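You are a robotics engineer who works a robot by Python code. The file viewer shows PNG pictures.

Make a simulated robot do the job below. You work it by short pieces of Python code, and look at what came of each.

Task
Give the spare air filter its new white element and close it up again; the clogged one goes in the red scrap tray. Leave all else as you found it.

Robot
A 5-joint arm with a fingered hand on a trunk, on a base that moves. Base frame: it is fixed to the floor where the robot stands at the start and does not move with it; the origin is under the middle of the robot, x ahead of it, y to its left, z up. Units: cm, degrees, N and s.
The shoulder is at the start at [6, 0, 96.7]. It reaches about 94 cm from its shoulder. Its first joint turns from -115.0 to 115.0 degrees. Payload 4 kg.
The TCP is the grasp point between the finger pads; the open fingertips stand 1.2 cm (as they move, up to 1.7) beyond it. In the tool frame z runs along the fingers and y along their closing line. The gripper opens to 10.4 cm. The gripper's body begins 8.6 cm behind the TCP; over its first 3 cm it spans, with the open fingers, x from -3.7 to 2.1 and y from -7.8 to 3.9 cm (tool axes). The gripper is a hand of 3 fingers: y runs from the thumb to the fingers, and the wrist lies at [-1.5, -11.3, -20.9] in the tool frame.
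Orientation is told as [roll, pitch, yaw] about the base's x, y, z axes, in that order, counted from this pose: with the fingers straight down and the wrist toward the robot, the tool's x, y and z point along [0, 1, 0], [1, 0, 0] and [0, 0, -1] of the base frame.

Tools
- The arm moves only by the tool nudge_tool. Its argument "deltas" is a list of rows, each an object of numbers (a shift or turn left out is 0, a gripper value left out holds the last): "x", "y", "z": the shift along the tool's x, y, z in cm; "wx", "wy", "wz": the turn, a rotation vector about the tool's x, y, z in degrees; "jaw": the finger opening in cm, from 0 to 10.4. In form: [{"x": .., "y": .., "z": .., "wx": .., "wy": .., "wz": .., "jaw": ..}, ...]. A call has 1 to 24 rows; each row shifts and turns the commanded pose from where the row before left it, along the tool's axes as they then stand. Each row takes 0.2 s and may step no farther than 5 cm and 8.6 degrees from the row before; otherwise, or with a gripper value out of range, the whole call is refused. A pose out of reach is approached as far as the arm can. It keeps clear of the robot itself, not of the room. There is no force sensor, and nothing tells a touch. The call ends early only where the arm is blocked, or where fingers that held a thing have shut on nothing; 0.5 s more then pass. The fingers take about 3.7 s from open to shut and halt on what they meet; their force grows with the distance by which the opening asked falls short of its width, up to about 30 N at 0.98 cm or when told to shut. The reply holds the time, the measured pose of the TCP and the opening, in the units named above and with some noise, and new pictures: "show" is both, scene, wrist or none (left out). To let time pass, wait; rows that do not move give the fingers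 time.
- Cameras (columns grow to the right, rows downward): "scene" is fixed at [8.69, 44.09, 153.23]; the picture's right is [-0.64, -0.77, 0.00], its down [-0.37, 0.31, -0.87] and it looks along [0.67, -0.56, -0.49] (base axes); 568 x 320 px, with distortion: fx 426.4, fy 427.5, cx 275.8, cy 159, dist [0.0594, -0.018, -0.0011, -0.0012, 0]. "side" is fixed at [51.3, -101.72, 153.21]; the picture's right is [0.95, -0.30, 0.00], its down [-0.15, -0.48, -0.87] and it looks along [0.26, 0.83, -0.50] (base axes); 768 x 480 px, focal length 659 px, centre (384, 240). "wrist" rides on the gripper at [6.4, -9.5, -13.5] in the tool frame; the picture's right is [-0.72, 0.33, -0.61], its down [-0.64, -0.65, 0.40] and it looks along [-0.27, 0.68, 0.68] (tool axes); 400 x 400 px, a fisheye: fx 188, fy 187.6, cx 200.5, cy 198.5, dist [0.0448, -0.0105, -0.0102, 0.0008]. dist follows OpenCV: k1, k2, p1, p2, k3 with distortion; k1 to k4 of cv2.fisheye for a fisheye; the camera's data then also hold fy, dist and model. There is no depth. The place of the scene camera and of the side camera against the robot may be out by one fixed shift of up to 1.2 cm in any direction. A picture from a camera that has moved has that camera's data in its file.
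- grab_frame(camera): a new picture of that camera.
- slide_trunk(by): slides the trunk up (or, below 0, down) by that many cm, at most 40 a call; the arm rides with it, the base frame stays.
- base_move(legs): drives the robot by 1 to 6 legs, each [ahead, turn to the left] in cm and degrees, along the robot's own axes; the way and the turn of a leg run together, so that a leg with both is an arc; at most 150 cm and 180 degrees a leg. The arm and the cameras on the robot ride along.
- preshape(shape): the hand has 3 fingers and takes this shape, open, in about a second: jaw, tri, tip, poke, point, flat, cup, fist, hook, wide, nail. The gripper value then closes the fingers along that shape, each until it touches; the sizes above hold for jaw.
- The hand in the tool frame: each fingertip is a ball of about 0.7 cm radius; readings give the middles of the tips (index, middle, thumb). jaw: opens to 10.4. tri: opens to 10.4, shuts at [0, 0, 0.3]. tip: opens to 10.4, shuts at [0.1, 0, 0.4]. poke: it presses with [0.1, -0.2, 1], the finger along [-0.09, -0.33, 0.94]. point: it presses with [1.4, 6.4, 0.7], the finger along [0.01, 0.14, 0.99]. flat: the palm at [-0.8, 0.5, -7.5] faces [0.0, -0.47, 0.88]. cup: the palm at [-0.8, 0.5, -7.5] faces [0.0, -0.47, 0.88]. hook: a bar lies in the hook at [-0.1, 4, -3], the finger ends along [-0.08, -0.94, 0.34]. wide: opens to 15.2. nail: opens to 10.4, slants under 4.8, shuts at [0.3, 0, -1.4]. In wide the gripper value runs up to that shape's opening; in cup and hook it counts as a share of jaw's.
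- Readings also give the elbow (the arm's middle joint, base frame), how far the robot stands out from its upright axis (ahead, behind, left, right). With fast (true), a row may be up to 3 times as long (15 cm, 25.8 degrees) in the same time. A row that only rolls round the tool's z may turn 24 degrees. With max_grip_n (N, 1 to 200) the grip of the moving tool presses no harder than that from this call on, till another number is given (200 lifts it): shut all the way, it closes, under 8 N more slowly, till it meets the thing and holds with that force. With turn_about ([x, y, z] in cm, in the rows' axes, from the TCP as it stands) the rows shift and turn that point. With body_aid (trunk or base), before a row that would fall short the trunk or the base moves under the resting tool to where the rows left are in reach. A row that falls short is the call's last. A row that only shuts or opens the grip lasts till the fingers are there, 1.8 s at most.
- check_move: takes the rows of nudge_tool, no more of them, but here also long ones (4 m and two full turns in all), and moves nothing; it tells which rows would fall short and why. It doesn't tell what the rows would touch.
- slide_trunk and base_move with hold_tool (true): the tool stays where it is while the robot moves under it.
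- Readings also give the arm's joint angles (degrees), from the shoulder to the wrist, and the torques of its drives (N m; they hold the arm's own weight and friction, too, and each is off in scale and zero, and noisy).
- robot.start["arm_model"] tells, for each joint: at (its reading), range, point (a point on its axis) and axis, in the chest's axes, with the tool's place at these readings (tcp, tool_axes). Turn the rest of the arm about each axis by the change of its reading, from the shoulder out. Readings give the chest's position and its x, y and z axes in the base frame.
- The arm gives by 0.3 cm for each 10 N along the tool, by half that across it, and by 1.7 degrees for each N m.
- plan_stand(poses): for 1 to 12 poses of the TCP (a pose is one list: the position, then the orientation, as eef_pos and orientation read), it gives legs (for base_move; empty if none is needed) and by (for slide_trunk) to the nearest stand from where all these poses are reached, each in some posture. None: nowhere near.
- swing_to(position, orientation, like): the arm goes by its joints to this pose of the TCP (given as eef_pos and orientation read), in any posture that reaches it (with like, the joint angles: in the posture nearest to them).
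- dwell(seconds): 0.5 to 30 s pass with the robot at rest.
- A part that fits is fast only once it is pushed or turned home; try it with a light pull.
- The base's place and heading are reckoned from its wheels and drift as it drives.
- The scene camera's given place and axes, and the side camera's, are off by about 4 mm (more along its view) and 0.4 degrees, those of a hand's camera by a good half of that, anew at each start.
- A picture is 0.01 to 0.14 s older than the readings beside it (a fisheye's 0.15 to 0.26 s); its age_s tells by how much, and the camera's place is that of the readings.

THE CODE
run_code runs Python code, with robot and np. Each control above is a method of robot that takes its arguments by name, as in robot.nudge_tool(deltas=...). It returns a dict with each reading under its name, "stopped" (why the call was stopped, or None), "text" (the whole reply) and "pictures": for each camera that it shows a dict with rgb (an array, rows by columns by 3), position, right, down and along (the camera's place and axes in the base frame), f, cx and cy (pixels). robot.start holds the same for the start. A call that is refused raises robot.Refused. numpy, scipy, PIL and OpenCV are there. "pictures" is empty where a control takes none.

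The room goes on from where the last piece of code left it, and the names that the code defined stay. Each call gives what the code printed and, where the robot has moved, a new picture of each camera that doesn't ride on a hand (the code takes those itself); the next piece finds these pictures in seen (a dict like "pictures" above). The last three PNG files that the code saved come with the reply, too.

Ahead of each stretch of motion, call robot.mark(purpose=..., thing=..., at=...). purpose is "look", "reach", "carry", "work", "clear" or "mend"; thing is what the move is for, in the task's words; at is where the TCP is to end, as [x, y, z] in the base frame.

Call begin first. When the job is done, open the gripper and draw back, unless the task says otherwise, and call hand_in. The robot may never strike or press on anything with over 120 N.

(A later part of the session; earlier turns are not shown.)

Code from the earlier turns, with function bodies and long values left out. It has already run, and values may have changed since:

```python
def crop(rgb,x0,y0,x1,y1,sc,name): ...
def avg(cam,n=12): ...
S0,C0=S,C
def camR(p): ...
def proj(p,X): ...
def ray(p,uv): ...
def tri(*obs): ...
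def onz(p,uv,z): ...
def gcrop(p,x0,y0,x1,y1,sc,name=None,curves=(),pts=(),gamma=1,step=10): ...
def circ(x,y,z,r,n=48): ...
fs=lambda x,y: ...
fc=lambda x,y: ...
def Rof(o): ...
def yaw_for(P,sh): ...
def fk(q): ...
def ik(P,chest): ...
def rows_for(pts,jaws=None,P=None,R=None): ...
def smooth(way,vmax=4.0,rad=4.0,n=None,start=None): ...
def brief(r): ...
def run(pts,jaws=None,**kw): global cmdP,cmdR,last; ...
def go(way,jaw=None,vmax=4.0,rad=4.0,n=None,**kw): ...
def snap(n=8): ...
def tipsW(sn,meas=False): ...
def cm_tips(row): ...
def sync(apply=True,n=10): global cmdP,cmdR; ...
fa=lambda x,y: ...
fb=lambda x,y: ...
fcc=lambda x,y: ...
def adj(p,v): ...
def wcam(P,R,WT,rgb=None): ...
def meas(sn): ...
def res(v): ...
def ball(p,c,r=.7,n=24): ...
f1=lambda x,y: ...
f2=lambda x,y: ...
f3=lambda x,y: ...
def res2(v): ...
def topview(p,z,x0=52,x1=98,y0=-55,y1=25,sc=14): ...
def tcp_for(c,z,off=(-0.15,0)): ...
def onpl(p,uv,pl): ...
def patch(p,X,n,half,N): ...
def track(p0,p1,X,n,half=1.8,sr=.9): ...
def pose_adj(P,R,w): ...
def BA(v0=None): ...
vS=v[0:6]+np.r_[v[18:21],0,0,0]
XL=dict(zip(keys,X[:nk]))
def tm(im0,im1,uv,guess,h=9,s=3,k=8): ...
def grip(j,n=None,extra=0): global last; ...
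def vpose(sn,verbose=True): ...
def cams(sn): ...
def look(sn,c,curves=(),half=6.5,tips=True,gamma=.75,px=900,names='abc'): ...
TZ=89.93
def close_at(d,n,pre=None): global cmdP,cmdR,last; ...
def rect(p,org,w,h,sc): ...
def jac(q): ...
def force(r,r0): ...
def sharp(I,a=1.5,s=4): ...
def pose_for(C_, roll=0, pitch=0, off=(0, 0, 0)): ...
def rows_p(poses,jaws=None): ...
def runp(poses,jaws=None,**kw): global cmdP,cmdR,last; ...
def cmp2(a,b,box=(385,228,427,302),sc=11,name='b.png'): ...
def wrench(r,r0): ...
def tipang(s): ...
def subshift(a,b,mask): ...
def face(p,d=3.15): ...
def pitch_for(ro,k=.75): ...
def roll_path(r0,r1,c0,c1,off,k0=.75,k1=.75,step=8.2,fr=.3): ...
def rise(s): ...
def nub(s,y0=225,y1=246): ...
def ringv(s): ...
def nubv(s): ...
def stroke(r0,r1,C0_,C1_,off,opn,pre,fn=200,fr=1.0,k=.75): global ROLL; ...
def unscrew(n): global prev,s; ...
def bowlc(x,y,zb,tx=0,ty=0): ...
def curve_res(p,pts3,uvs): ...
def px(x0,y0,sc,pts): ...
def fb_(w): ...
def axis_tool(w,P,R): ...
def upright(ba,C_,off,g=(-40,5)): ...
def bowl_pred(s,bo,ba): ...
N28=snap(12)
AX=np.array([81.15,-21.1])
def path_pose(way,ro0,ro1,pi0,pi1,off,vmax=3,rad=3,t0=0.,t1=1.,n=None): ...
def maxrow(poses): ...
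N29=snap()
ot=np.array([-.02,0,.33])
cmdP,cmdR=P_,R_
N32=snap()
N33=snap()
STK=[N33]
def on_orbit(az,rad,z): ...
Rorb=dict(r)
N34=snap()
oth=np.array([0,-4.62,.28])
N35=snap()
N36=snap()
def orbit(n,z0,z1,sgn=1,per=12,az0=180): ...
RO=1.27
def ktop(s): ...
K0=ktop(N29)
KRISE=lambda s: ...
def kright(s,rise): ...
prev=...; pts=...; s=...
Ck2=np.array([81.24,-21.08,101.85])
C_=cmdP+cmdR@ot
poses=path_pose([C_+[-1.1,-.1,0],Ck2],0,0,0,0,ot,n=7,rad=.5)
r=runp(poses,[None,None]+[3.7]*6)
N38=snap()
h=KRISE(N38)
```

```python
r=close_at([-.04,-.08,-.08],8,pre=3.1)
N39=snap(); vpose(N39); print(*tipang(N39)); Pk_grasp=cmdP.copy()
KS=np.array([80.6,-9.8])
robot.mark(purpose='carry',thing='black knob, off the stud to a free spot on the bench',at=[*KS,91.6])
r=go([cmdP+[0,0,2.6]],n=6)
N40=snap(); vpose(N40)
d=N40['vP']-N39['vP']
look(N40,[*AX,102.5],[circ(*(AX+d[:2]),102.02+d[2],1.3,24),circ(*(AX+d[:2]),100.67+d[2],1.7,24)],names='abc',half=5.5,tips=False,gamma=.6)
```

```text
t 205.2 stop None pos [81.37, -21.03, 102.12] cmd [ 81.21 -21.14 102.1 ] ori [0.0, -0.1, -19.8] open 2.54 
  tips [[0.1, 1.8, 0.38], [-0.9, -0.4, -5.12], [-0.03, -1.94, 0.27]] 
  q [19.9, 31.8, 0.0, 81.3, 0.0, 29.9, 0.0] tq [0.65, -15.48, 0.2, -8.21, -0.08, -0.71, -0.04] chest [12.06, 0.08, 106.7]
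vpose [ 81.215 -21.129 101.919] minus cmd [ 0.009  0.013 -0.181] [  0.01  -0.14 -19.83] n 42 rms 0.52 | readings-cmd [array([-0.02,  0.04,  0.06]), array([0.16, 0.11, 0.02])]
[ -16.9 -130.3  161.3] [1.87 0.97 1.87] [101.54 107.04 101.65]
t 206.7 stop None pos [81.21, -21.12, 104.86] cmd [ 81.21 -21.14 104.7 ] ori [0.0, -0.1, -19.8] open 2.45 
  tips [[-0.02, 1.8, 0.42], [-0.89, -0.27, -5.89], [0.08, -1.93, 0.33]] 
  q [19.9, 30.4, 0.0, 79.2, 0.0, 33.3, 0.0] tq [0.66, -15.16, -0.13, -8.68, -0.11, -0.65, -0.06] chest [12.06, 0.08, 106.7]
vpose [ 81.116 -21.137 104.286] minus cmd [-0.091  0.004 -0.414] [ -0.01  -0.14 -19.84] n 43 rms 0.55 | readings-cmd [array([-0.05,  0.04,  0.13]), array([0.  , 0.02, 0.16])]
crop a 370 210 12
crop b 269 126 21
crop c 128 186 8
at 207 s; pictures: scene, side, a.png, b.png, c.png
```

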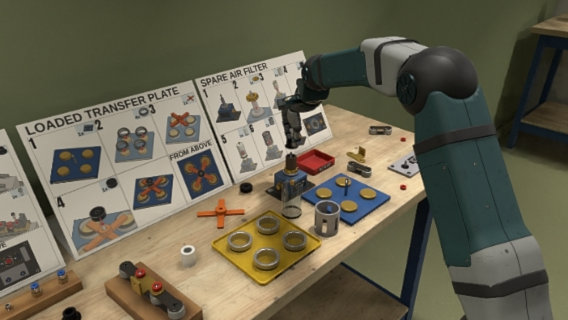

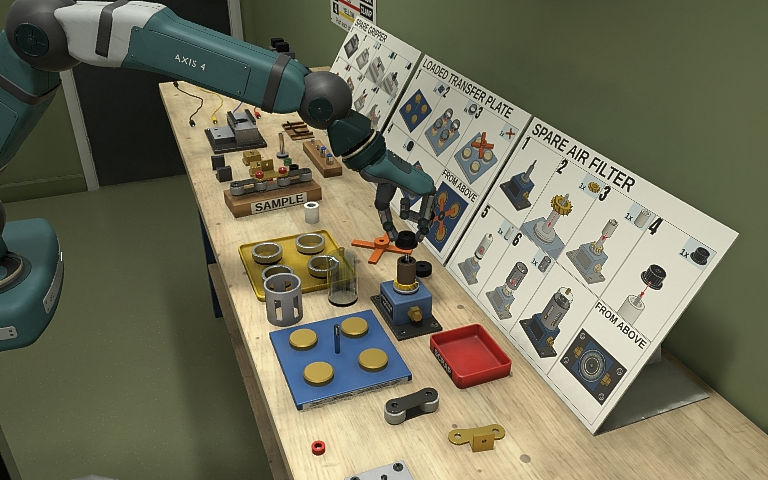

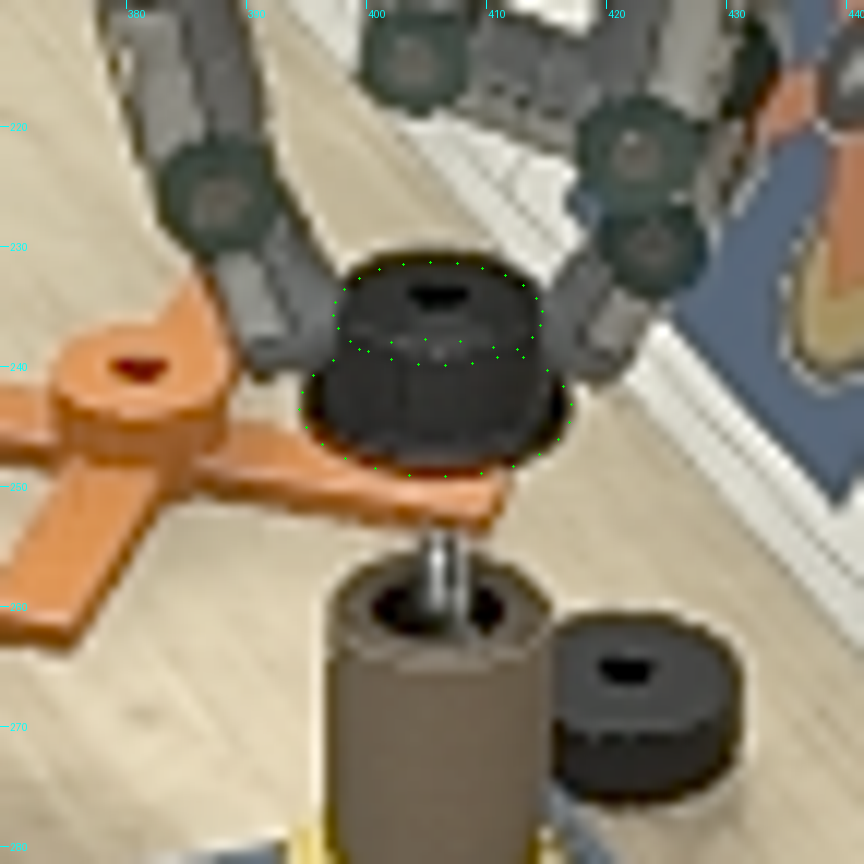

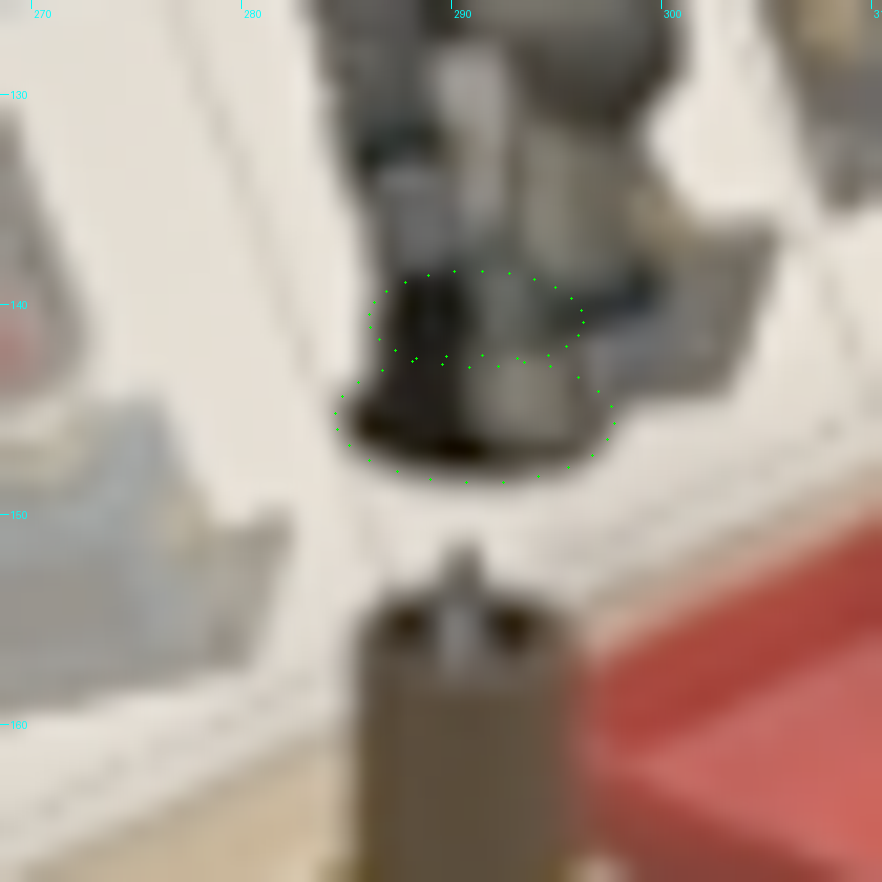

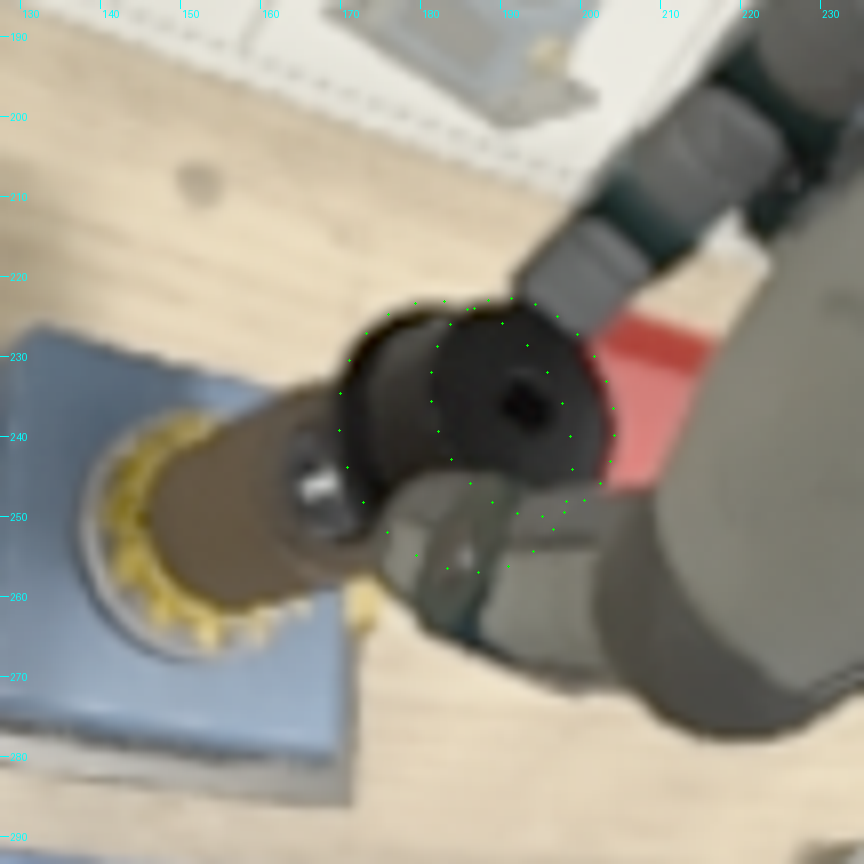

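```python
KS=np.array([81.0,-9.0]); Pks=np.array([81.05,-9.0,91.66])
r=go([[81.1,-16,104.7],Pks+[0,0,8],Pks+[0,0,1.2]],vmax=2.4,rad=[3,5]) if False else None
pts=list(smooth([[81.1,-9.3,104.7],Pks+[0,0,.3]],vmax=2.4,rad=8))+[Pks]
print(np.round(pts,1))
r=run(pts)
N41=snap(); vpose(N41); print(*tipang(N41))
look(N41,[*KS,91.5],[circ(*KS,TZ+1.7,1.3,24),circ(*KS,TZ,1.7,24)],names='abc',half=6.5,tips=False,gamma=.7)
```

```text
[[ 81.2 -20.4 104.7]
 [ 81.2 -19.  104.7]
 [ 81.2 -16.8 104.7]
 [ 81.1 -14.7 104.4]
 [ 81.1 -12.6 103.7]
 [ 81.1 -11.  102.4]
 [ 81.1  -9.8 100.5]
 [ 81.1  -9.3  98.4]
 [ 81.1  -9.1  96.3]
 [ 81.1  -9.1  94.1]
 [ 81.1  -9.   92.7]
 [ 81.   -9.   92. ]
 [ 81.   -9.   91.7]]
t 209.7 stop None pos [80.87, -9.0, 91.68] cmd [81.05 -9.   91.66] ori [0.1, 0.0, -9.7] open 2.45 
  tips [[-0.02, 1.8, 0.42], [-0.89, -0.27, -5.89], [0.08, -1.93, 0.33]] 
  q [9.5, 34.7, 0.0, 95.1, 0.0, 13.3, 0.2] tq [0.4, -15.31, -0.06, -7.9, -0.11, -0.71, -0.02] chest [12.06, 0.08, 106.7]
vpose [80.925 -8.96  91.531] minus cmd [-0.125  0.04  -0.129] [ 0.15  0.09 -9.66] n 28 rms 0.56 | readings-cmd [array([-0.11,  0.1 ,  0.03]), array([-0.18,  0.  ,  0.02])]
[82.5 93.3 99.6] [11.92 11.32 12.72] [91.11 97.42 91.2 ]
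crop a 344 229 12
crop b 229 175 18
crop c 124 166 6
at 210 s; pictures: scene, side, a.png, b.png, c.png
```

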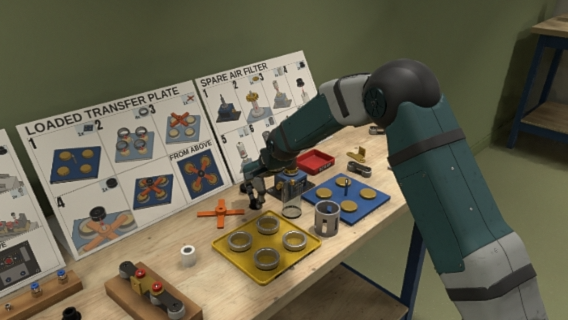

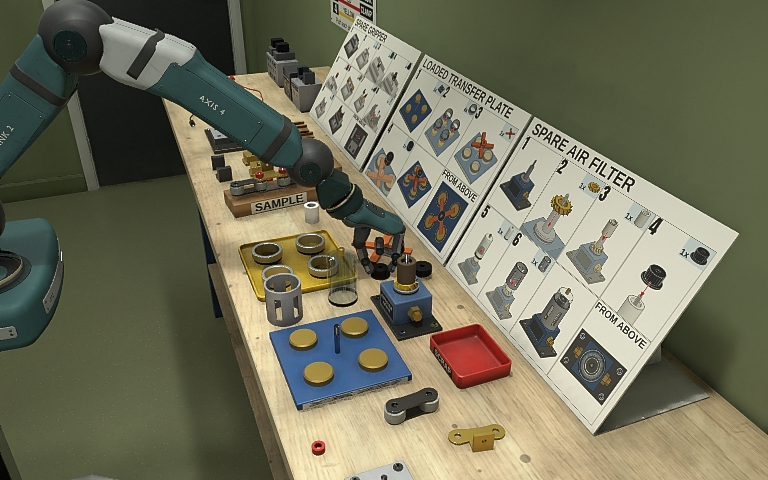

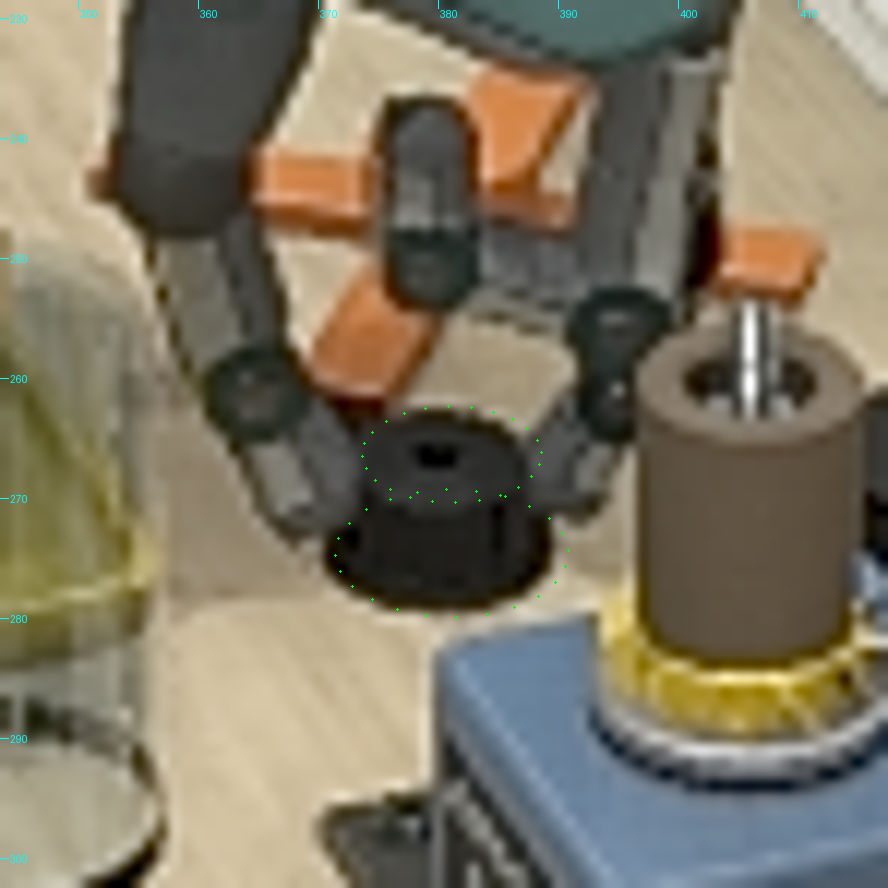

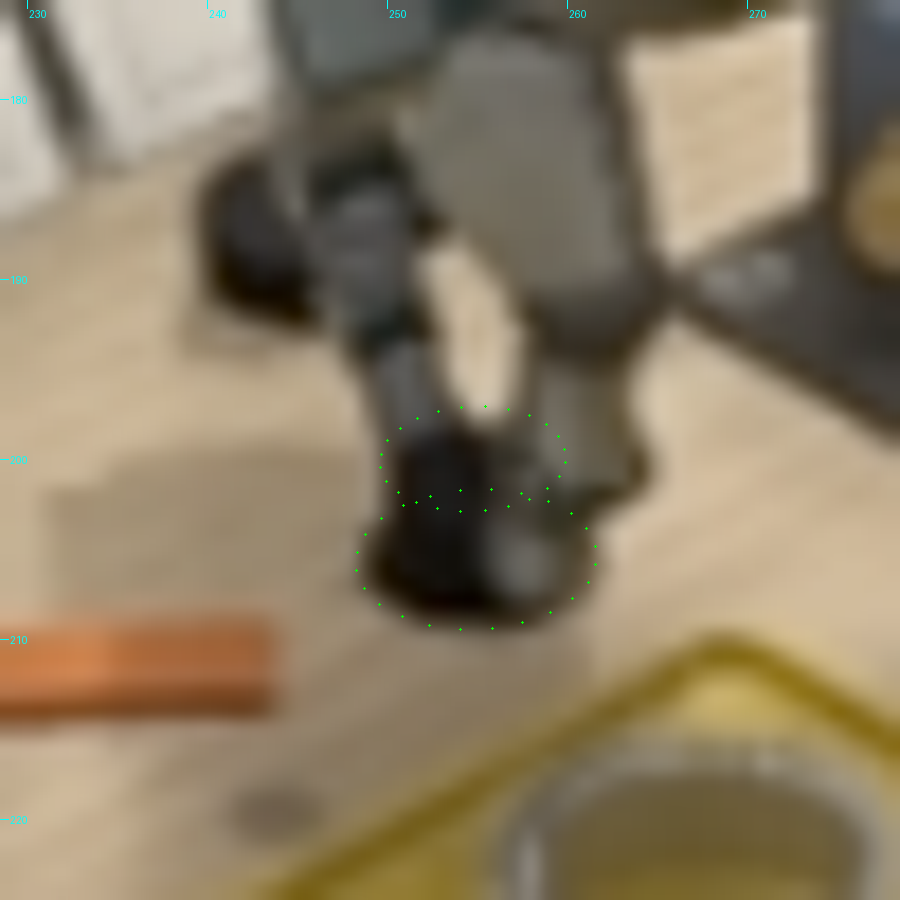

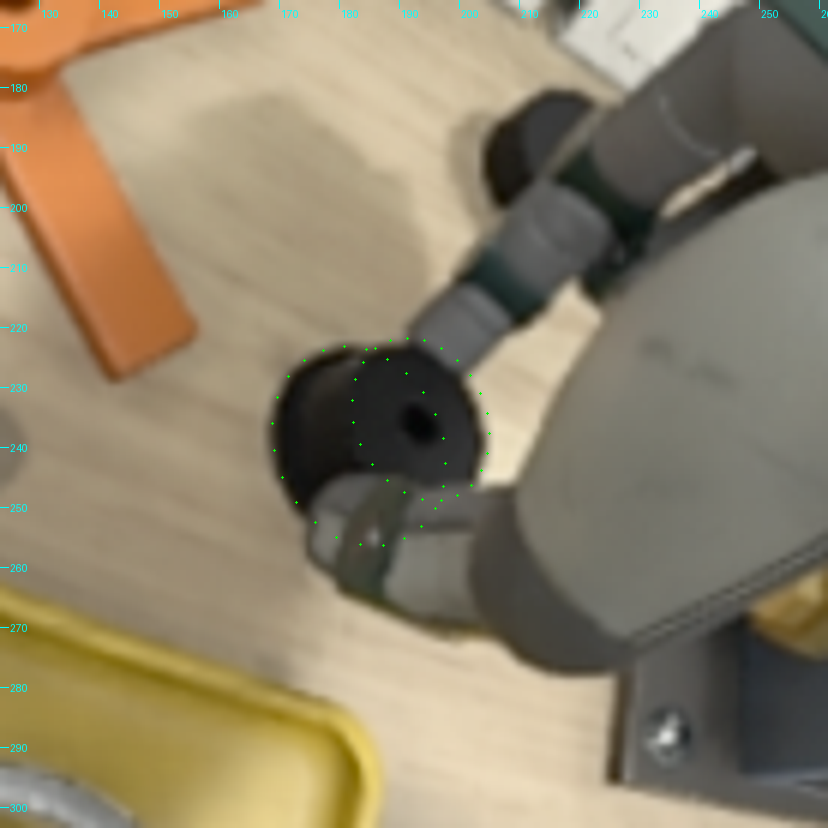

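```python
robot.mark(purpose='clear',thing='black knob',at=(cmdP+[0,0,5]).tolist())
r=grip(4.1)
N42=snap(); vpose(N42); sync(True,6); Pks_rel=cmdP.copy()
Pe=np.array([81.22,-21.17,99.55])
robot.mark(purpose='reach',thing='clogged element',at=Pe.tolist())
pts=smooth([[81.05,-9,104.5],[81.2,-21.17,105],Pe],vmax=2.8,rad=[7,3]); print(pts.round(1))
r=run(pts,[4.2]*len(pts))
N43=snap(); vpose(N43); print(*tipang(N43))
look(N43,[*AX,99.5],[circ(*AX,100.0,1.4,24),circ(*AX,96.55,1.4,24)],names='a-c',half=5.5,tips=True,gamma=.7)
look(N42,[*KS,91.5],[circ(*KS,TZ+1.7,1.3,24),circ(*KS,TZ,1.7,24)],names='--b',half=5,tips=False,gamma=.7)
```

```text
t 210.9 stop None pos [80.88, -9.0, 91.7] cmd [81.05 -9.   91.66] ori [0.1, 0.0, -9.7] open 4.14 
  tips [[-0.01, 2.77, 0.37], [-0.89, -0.32, -4.87], [0.04, -2.85, 0.35]] 
  q [9.5, 34.7, 0.0, 95.1, 0.0, 13.3, 0.2] tq [0.84, -15.29, -0.21, -7.52, -0.1, -0.67, -0.04] chest [12.06, 0.09, 106.7]
vpose [80.932 -8.987 91.418] minus cmd [-0.118  0.013 -0.242] [ 0.14  0.03 -9.67] n 28 rms 0.57 | readings-cmd [array([-0.11,  0.11,  0.04]), array([-0.17,  0.  ,  0.04])]
sync [80.952 -8.969 91.711] was [81.05 -9.   91.66] [ 0.015  0.073 -9.445] was yaw -9.458 rms 0.077 36
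[[ 81.   -9.   92.6]
 [ 81.   -9.   94.4]
 [ 81.   -9.   97.1]
 [ 81.   -9.2  99.8]
 [ 81.  -10.1 102.3]
 [ 81.1 -12.1 104.1]
 [ 81.1 -14.7 104.7]
 [ 81.2 -17.4 104.8]
 [ 81.2 -20.  104.5]
 [ 81.2 -21.2 102.2]
 [ 81.2 -21.2 100.4]
 [ 81.2 -21.2  99.6]]
t 213.7 stop None pos [81.22, -21.22, 99.39] cmd [ 81.22 -21.17  99.55] ori [-0.1, 0.0, -19.7] open 4.27 
  tips [[0.01, 2.83, 0.39], [-0.92, -0.3, -4.69], [0.04, -2.85, 0.35]] 
  q [20.0, 33.4, 0.0, 83.1, 0.0, 26.5, -0.2] tq [0.56, -15.56, 0.12, -7.97, -0.11, -0.76, -0.08] chest [12.05, 0.09, 106.71]
vpose [ 81.243 -21.243  99.505] minus cmd [ 0.023 -0.073 -0.045] [ -0.08   0.01 -19.83] n 35 rms 0.58 | readings-cmd [array([ 0.05, -0.07, -0.04]), array([ 0.  , -0.05, -0.16])]
[ -21.5 -118.9  161.6] [2.97 1.03 2.71] [ 99.11 104.2   99.15]
crop a 370 228 12
crop c 132 177 7
crop b 140 182 8
at 214 s; pictures: scene, side, a.png, c.png, b.png
```

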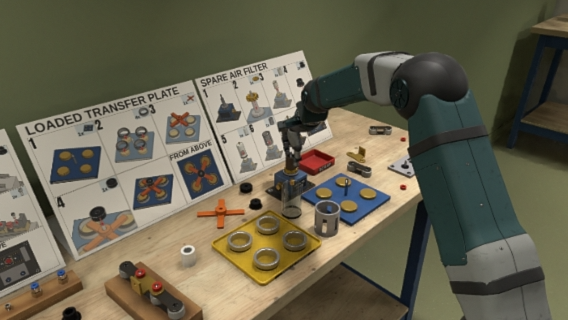

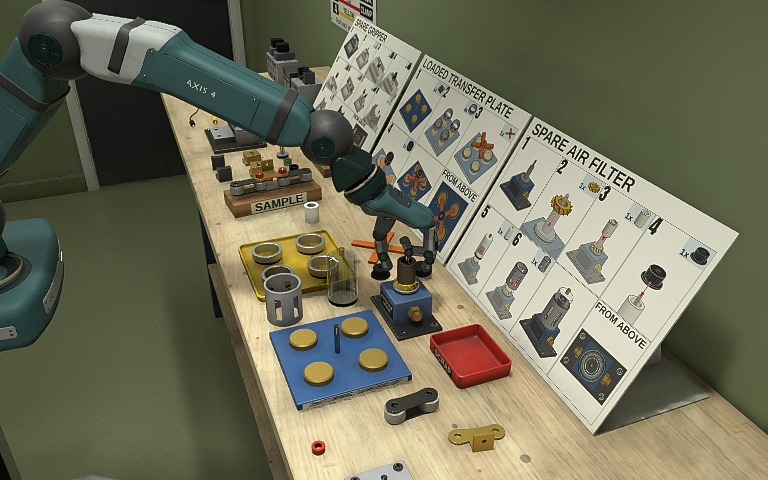

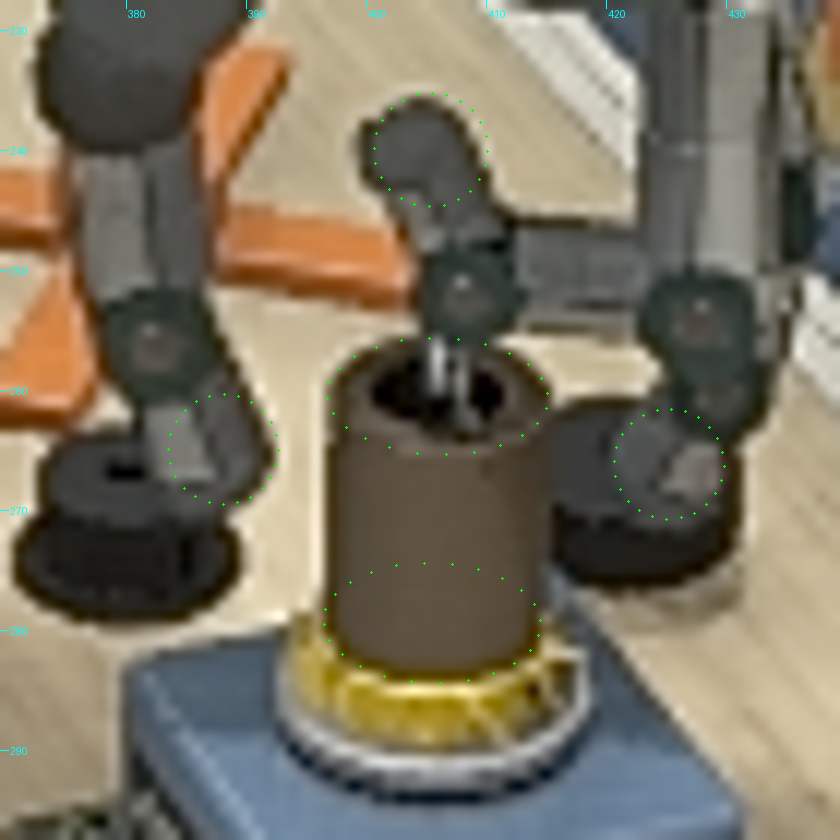

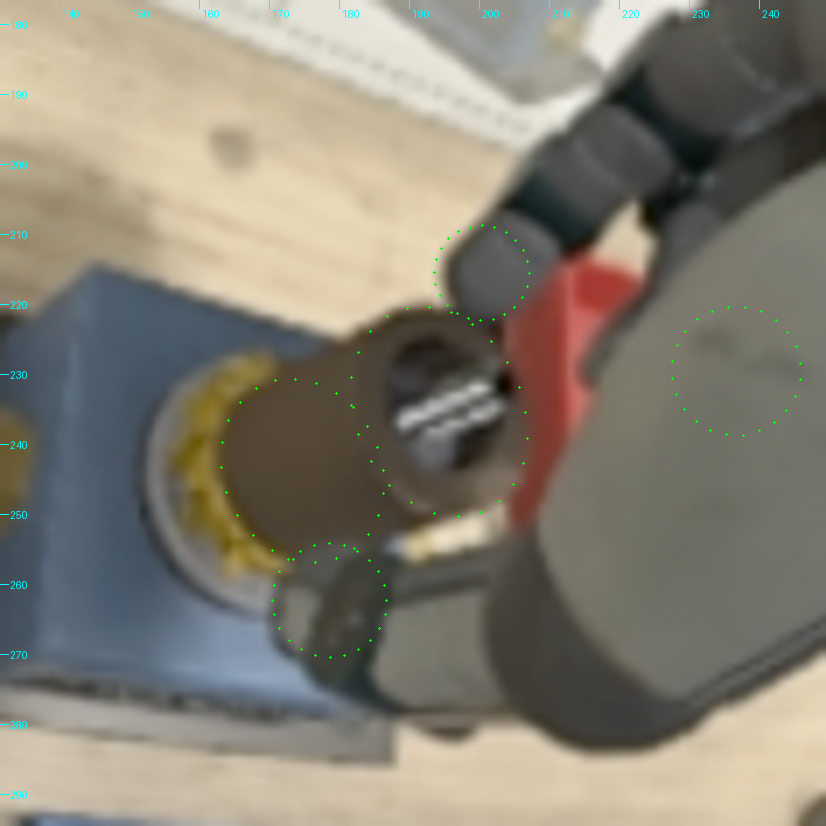

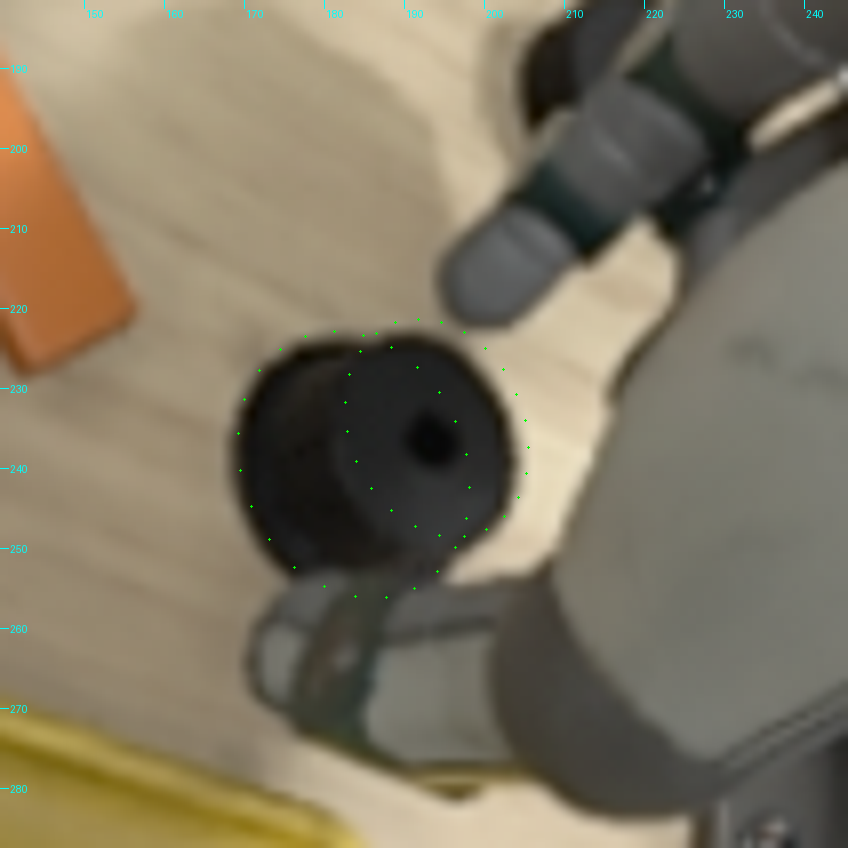

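```python
r=close_at([-.04,.1,0],8,pre=3.3)
N44=snap(); vpose(N44); print(*tipang(N44)); Pe_grasp=cmdP.copy()
Sx=adj(S0,vS); trc=np.mean([onz(Sx,fs(*q),92.0) for q in [(1000,730),(1243,665),(1412,862),(1140,940)]],0); print(trc)
robot.mark(purpose='carry',thing='clogged element, to the red scrap tray',at=[float(trc[0]),float(trc[1]),93.2])
r=go([cmdP+[0,0,5.6]],n=8)
N45=snap(); vpose(N45)
d=N45['vP']-N44['vP']
look(N45,[*AX,101],[circ(*(AX+d[:2]),100+d[2],1.4,24),circ(*(AX+d[:2]),96.55+d[2],1.4,24)],names='abc',half=6.5,tips=False,gamma=.7)
```

```text
t 215.4 stop None pos [81.14, -21.05, 99.54] cmd [ 81.18 -21.07  99.55] ori [-0.1, 0.0, -19.7] open 2.61 
  tips [[-0.01, 1.87, 0.38], [-0.83, -0.25, -5.27], [-0.02, -2.02, 0.29]] 
  q [19.9, 33.3, 0.0, 83.2, 0.0, 26.5, -0.1] tq [0.72, -15.64, 0.2, -8.17, -0.11, -0.54, -0.05] chest [12.07, 0.08, 106.7]
vpose [ 81.187 -21.143  99.298] minus cmd [ 0.007 -0.073 -0.252] [ -0.05  -0.02 -19.79] n 35 rms 0.54 | readings-cmd [array([ 0.09, -0.05, -0.15]), array([-0.04,  0.02, -0.01])]
[ -20.9 -123.   161.7] [1.92 0.87 1.97] [ 98.92 104.57  99.01]
[ 86.31234512 -34.33576445  92.        ]
t 217.4 stop None pos [81.27, -20.99, 105.13] cmd [ 81.18 -21.07 105.15] ori [0.0, 0.0, -19.7] open 2.49 
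  tips [[-0.01, 1.87, 0.38], [-0.87, -0.24, -5.89], [-0.02, -2.02, 0.29]] 
  q [19.8, 30.3, 0.0, 78.7, 0.0, 34.0, 0.0] tq [0.86, -15.11, -0.14, -8.51, -0.1, -0.6, -0.1] chest [12.06, 0.09, 106.7]
vpose [ 81.189 -21.03  104.628] minus cmd [ 0.009  0.04  -0.522] [  0.01  -0.04 -19.74] n 43 rms 0.53 | readings-cmd [array([ 0.02,  0.16, -0.04]), array([ 0.09,  0.08, -0.02])]
crop a 364 212 10
crop b 265 127 18
crop c 114 186 7
at 217 s; pictures: scene, side, a.png, b.png, c.png
```

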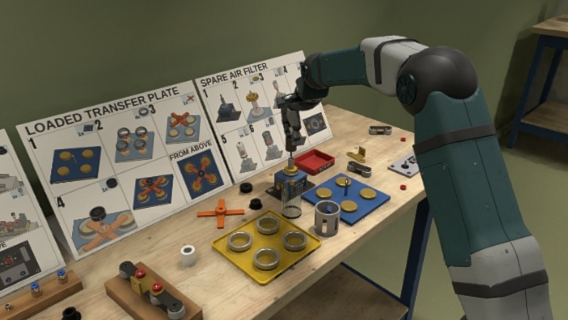

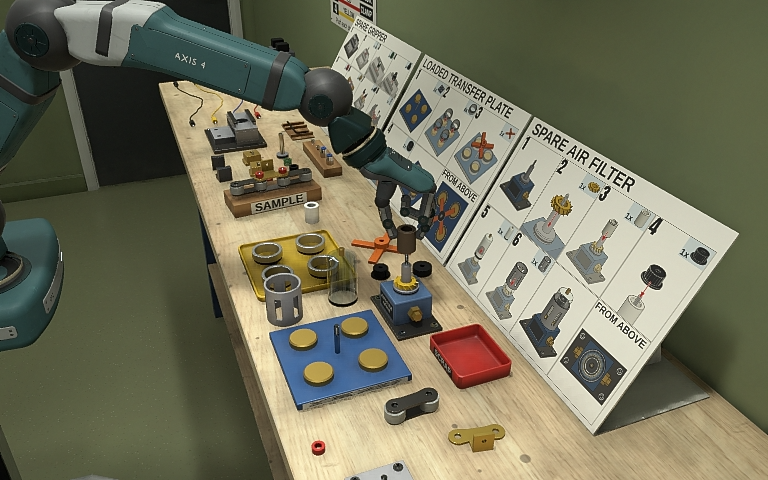

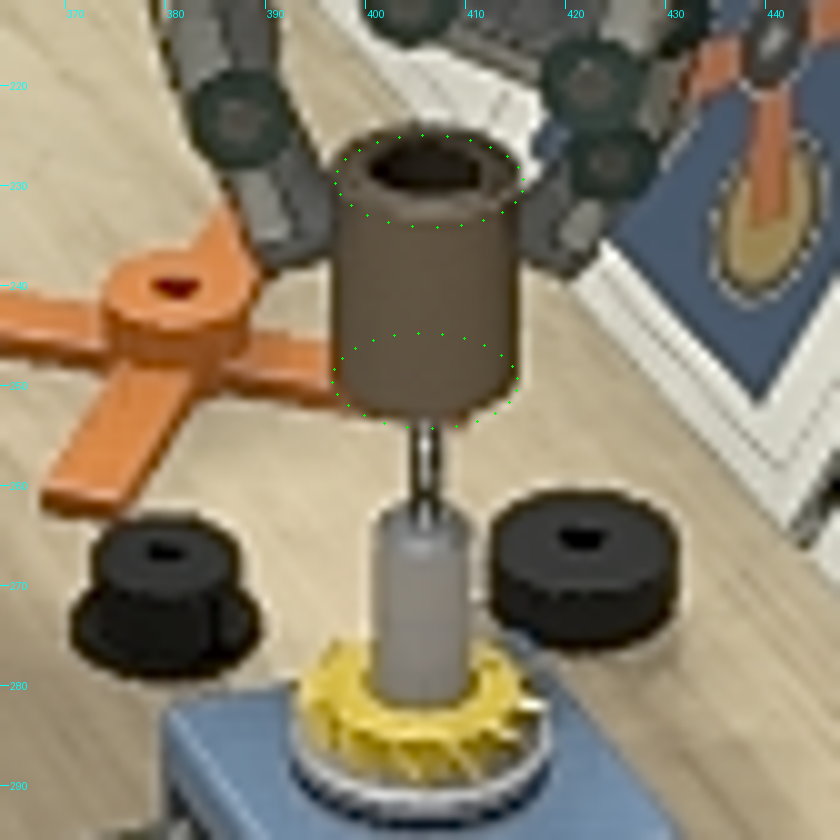

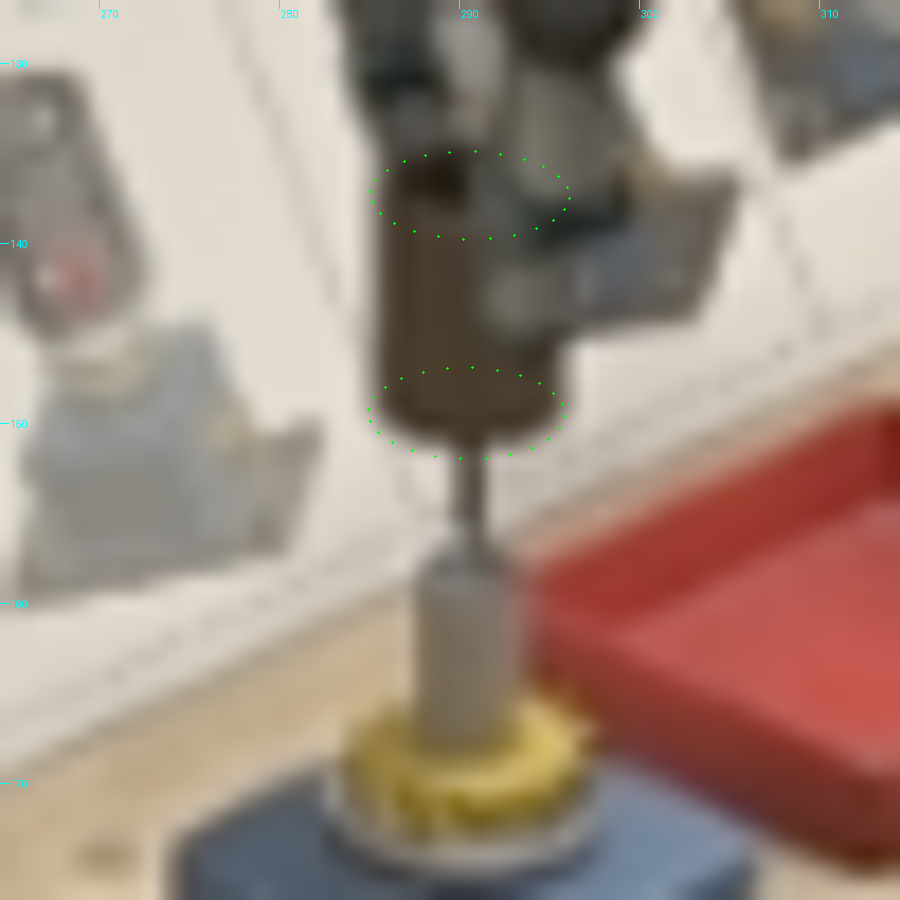

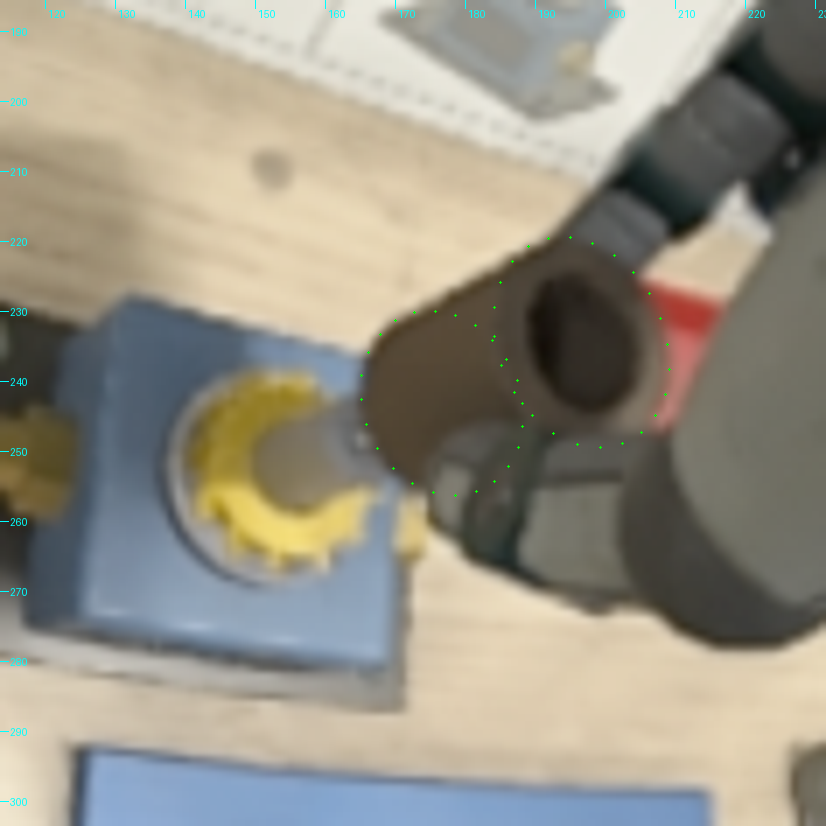

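```python
Pt_=np.array([86.0,-34.3,93.1])
pts=list(smooth([[85.9,-34,105.6],Pt_+[0,0,.3]],vmax=2.6,rad=9))+[Pt_]
print(robot.check_move(deltas=rows_for(pts)[0])['text'])
r=run(pts)
N46=snap(); vpose(N46)
look(N46,Pt_,[circ(*Pt_[:2],93.55,1.4,24),circ(*Pt_[:2],90.1,1.4,24)],names='a-c',half=7.5,tips=False,gamma=.7)
e=XL['elem_top']; print(e)
gcrop(cams(N46)[1],170,235,205,275,20,'b.png',curves=[circ(*e,1.4,24),circ(*e[:2],TZ,1.4,24)])
```

```text
every row is in reach
fingertips at the last pose, as now bent (base frame): [[87.7, -35.2, 92.7], [85.5, -34.9, 99.0], [84.3, -33.3, 92.8]]
t 220.1 stop None pos [86.02, -34.23, 93.18] cmd [ 86.  -34.3  93.1] ori [-0.1, -0.2, -27.8] open 2.5 
  tips [[-0.01, 1.87, 0.38], [-0.87, -0.24, -5.89], [-0.02, -2.02, 0.29]] 
  q [27.9, 55.5, 0.0, 54.6, 0.0, 32.9, -0.1] tq [0.8, -16.61, -0.21, -6.5, -0.14, -0.18, -0.08] chest [12.02, 0.1, 106.72]
vpose [ 85.968 -34.207  93.036] minus cmd [-0.032  0.093 -0.064] [  0.05   0.01 -27.75] n 8 rms 0.96 | readings-cmd [array([ 0.01,  0.02, -0.  ]), array([0.02, 0.07, 0.08])]
crop a 416 291 8
crop c 114 155 5
[73.64956529 14.19189007 93.43753551]
at 220 s; pictures: scene, side, a.png, c.png, b.png
```

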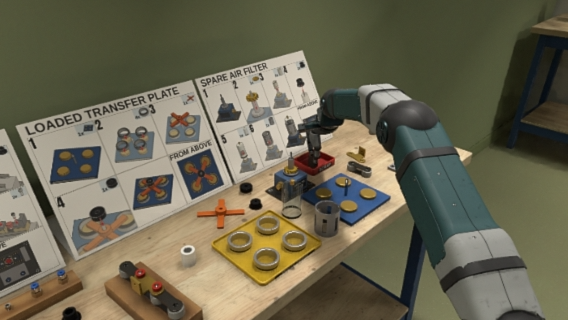

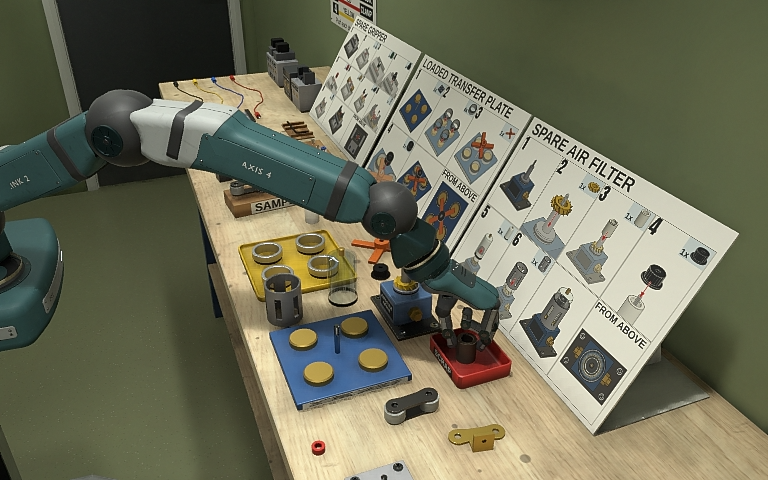

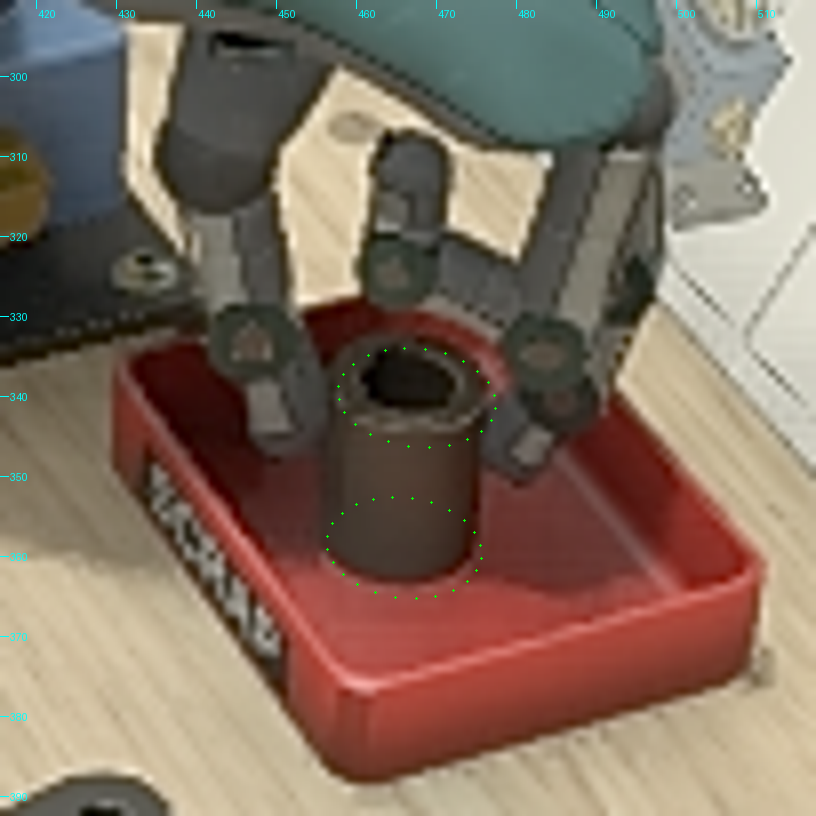

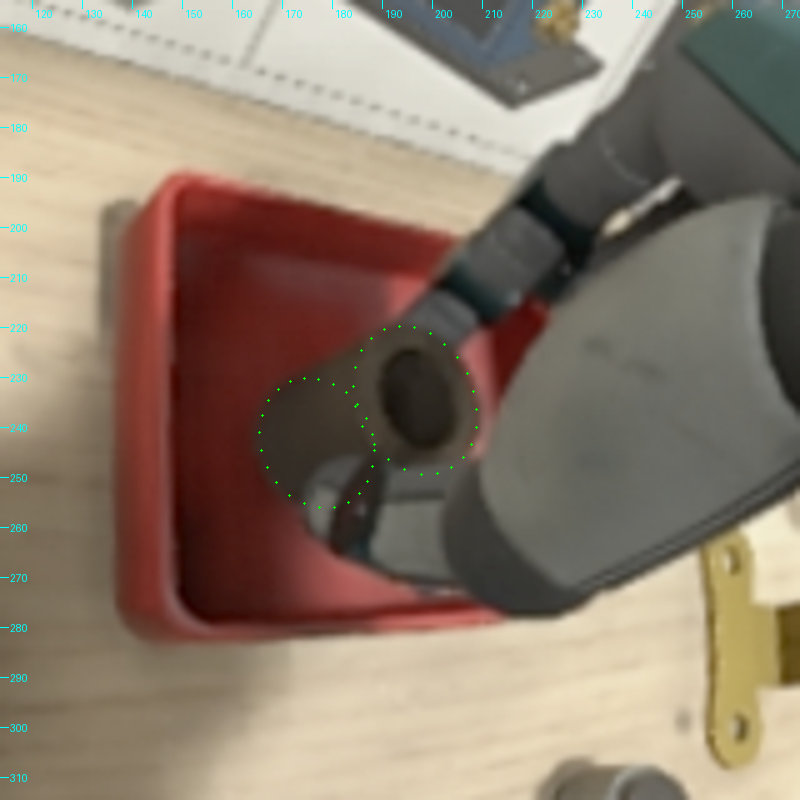

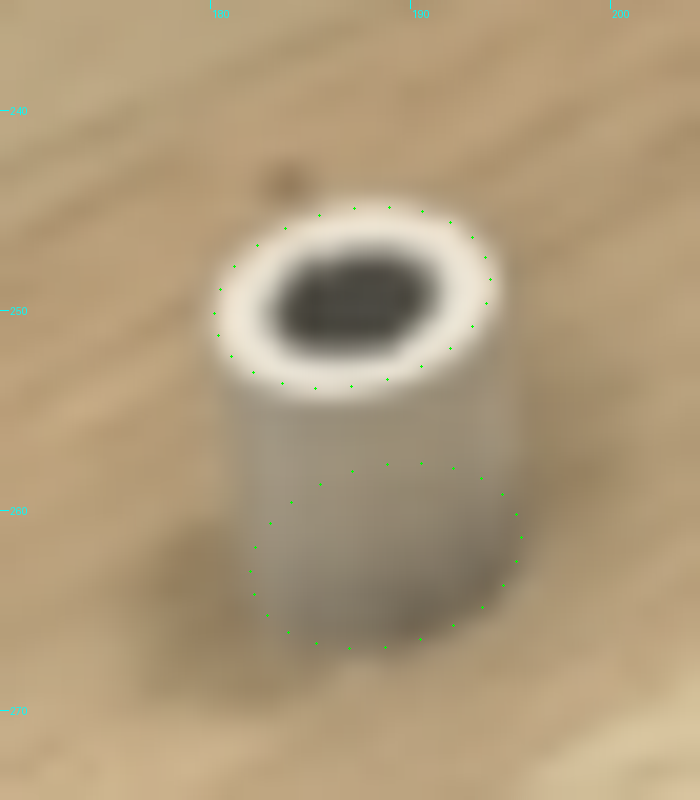

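```python
robot.mark(purpose='clear',thing='clogged element',at=(cmdP+[0,0,5]).tolist())
r=grip(4.2); sync(True,6)
Pw=np.array([73.74,14.17,92.98])
robot.mark(purpose='reach',thing='new white element',at=Pw.tolist())
pts=smooth([[85.6,-34,106.5],[78.5,-9,106.5],Pw+[0,0,8],Pw],vmax=3.9,rad=[9,10,5]); print(pts.round(1))
r=run(pts,[4.8]*len(pts))
N47=snap(); N47['vP'],N47['vR']=meas(N47)[:2]; print([a.round(2) for a in meas(N47)[2:]])
look(N47,[*e[:2],92.5],[circ(*e,1.4,24),circ(*e[:2],TZ,1.4,24)],names='abc',half=5.5,tips=True,gamma=1)
```

```text
t 221.6 stop None pos [85.96, -34.24, 93.01] cmd [ 86.  -34.3  93.1] ori [-0.1, -0.1, -27.8] open 4.18 
  tips [[0.08, 2.85, 0.39], [-0.88, -0.41, -4.83], [-0.1, -2.91, 0.25]] 
  q [27.9, 55.5, 0.0, 54.8, 0.0, 32.7, -0.1] tq [0.52, -19.71, -0.02, -8.39, -0.12, -0.67, -0.06] chest [12.06, 0.08, 106.7]
sync [ 86.033 -34.3    93.023] was [ 86.  -34.3  93.1] [  0.016  -0.04  -27.971] was yaw -27.933 rms 0.06 36
[[ 86.  -34.3  94.3]
 [ 85.9 -34.2  96.7]
 [ 85.7 -33.8 100.4]
 [ 85.2 -32.3 103.7]
 [ 84.3 -29.4 105.8]
 [ 83.3 -25.9 106.5]
 [ 82.3 -22.3 106.5]
 [ 81.3 -18.8 106.5]
 [ 80.3 -15.2 106.4]
 [ 79.3 -11.6 106.2]
 [ 78.4  -8.  105.8]
 [ 77.6  -4.4 105.3]
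 [ 76.8  -0.8 104.5]
 [ 76.1   2.7 103.7]
 [ 75.4   6.3 102.9]
 [ 74.6   9.8 102. ]
 [ 74.   12.9 100.1]
 [ 73.7  14.1  96.7]
 [ 73.7  14.2  94.2]
 [ 73.7  14.2  93. ]]
t 226.0 stop None pos [73.77, 14.12, 92.98] cmd [73.74 14.17 92.98] ori [-0.1, 0.0, 13.0] open 4.72 
  tips [[-0.03, 3.1, 0.43], [-0.91, -0.32, -4.81], [0.02, -3.23, 0.27]] 
  q [-12.8, 25.1, 0.0, 108.8, 0.0, 9.1, -0.2] tq [1.08, -12.51, 0.11, -6.96, -0.11, -0.75, -0.09] chest [12.06, 0.1, 106.71]
[array([73.67, 14.18, 92.87]), array([73.77, 14.12, 92.98])]
crop a 284 181 16
crop b 162 227 18
crop c 131 179 7
at 226 s; pictures: scene, side, a.png, b.png, c.png
```

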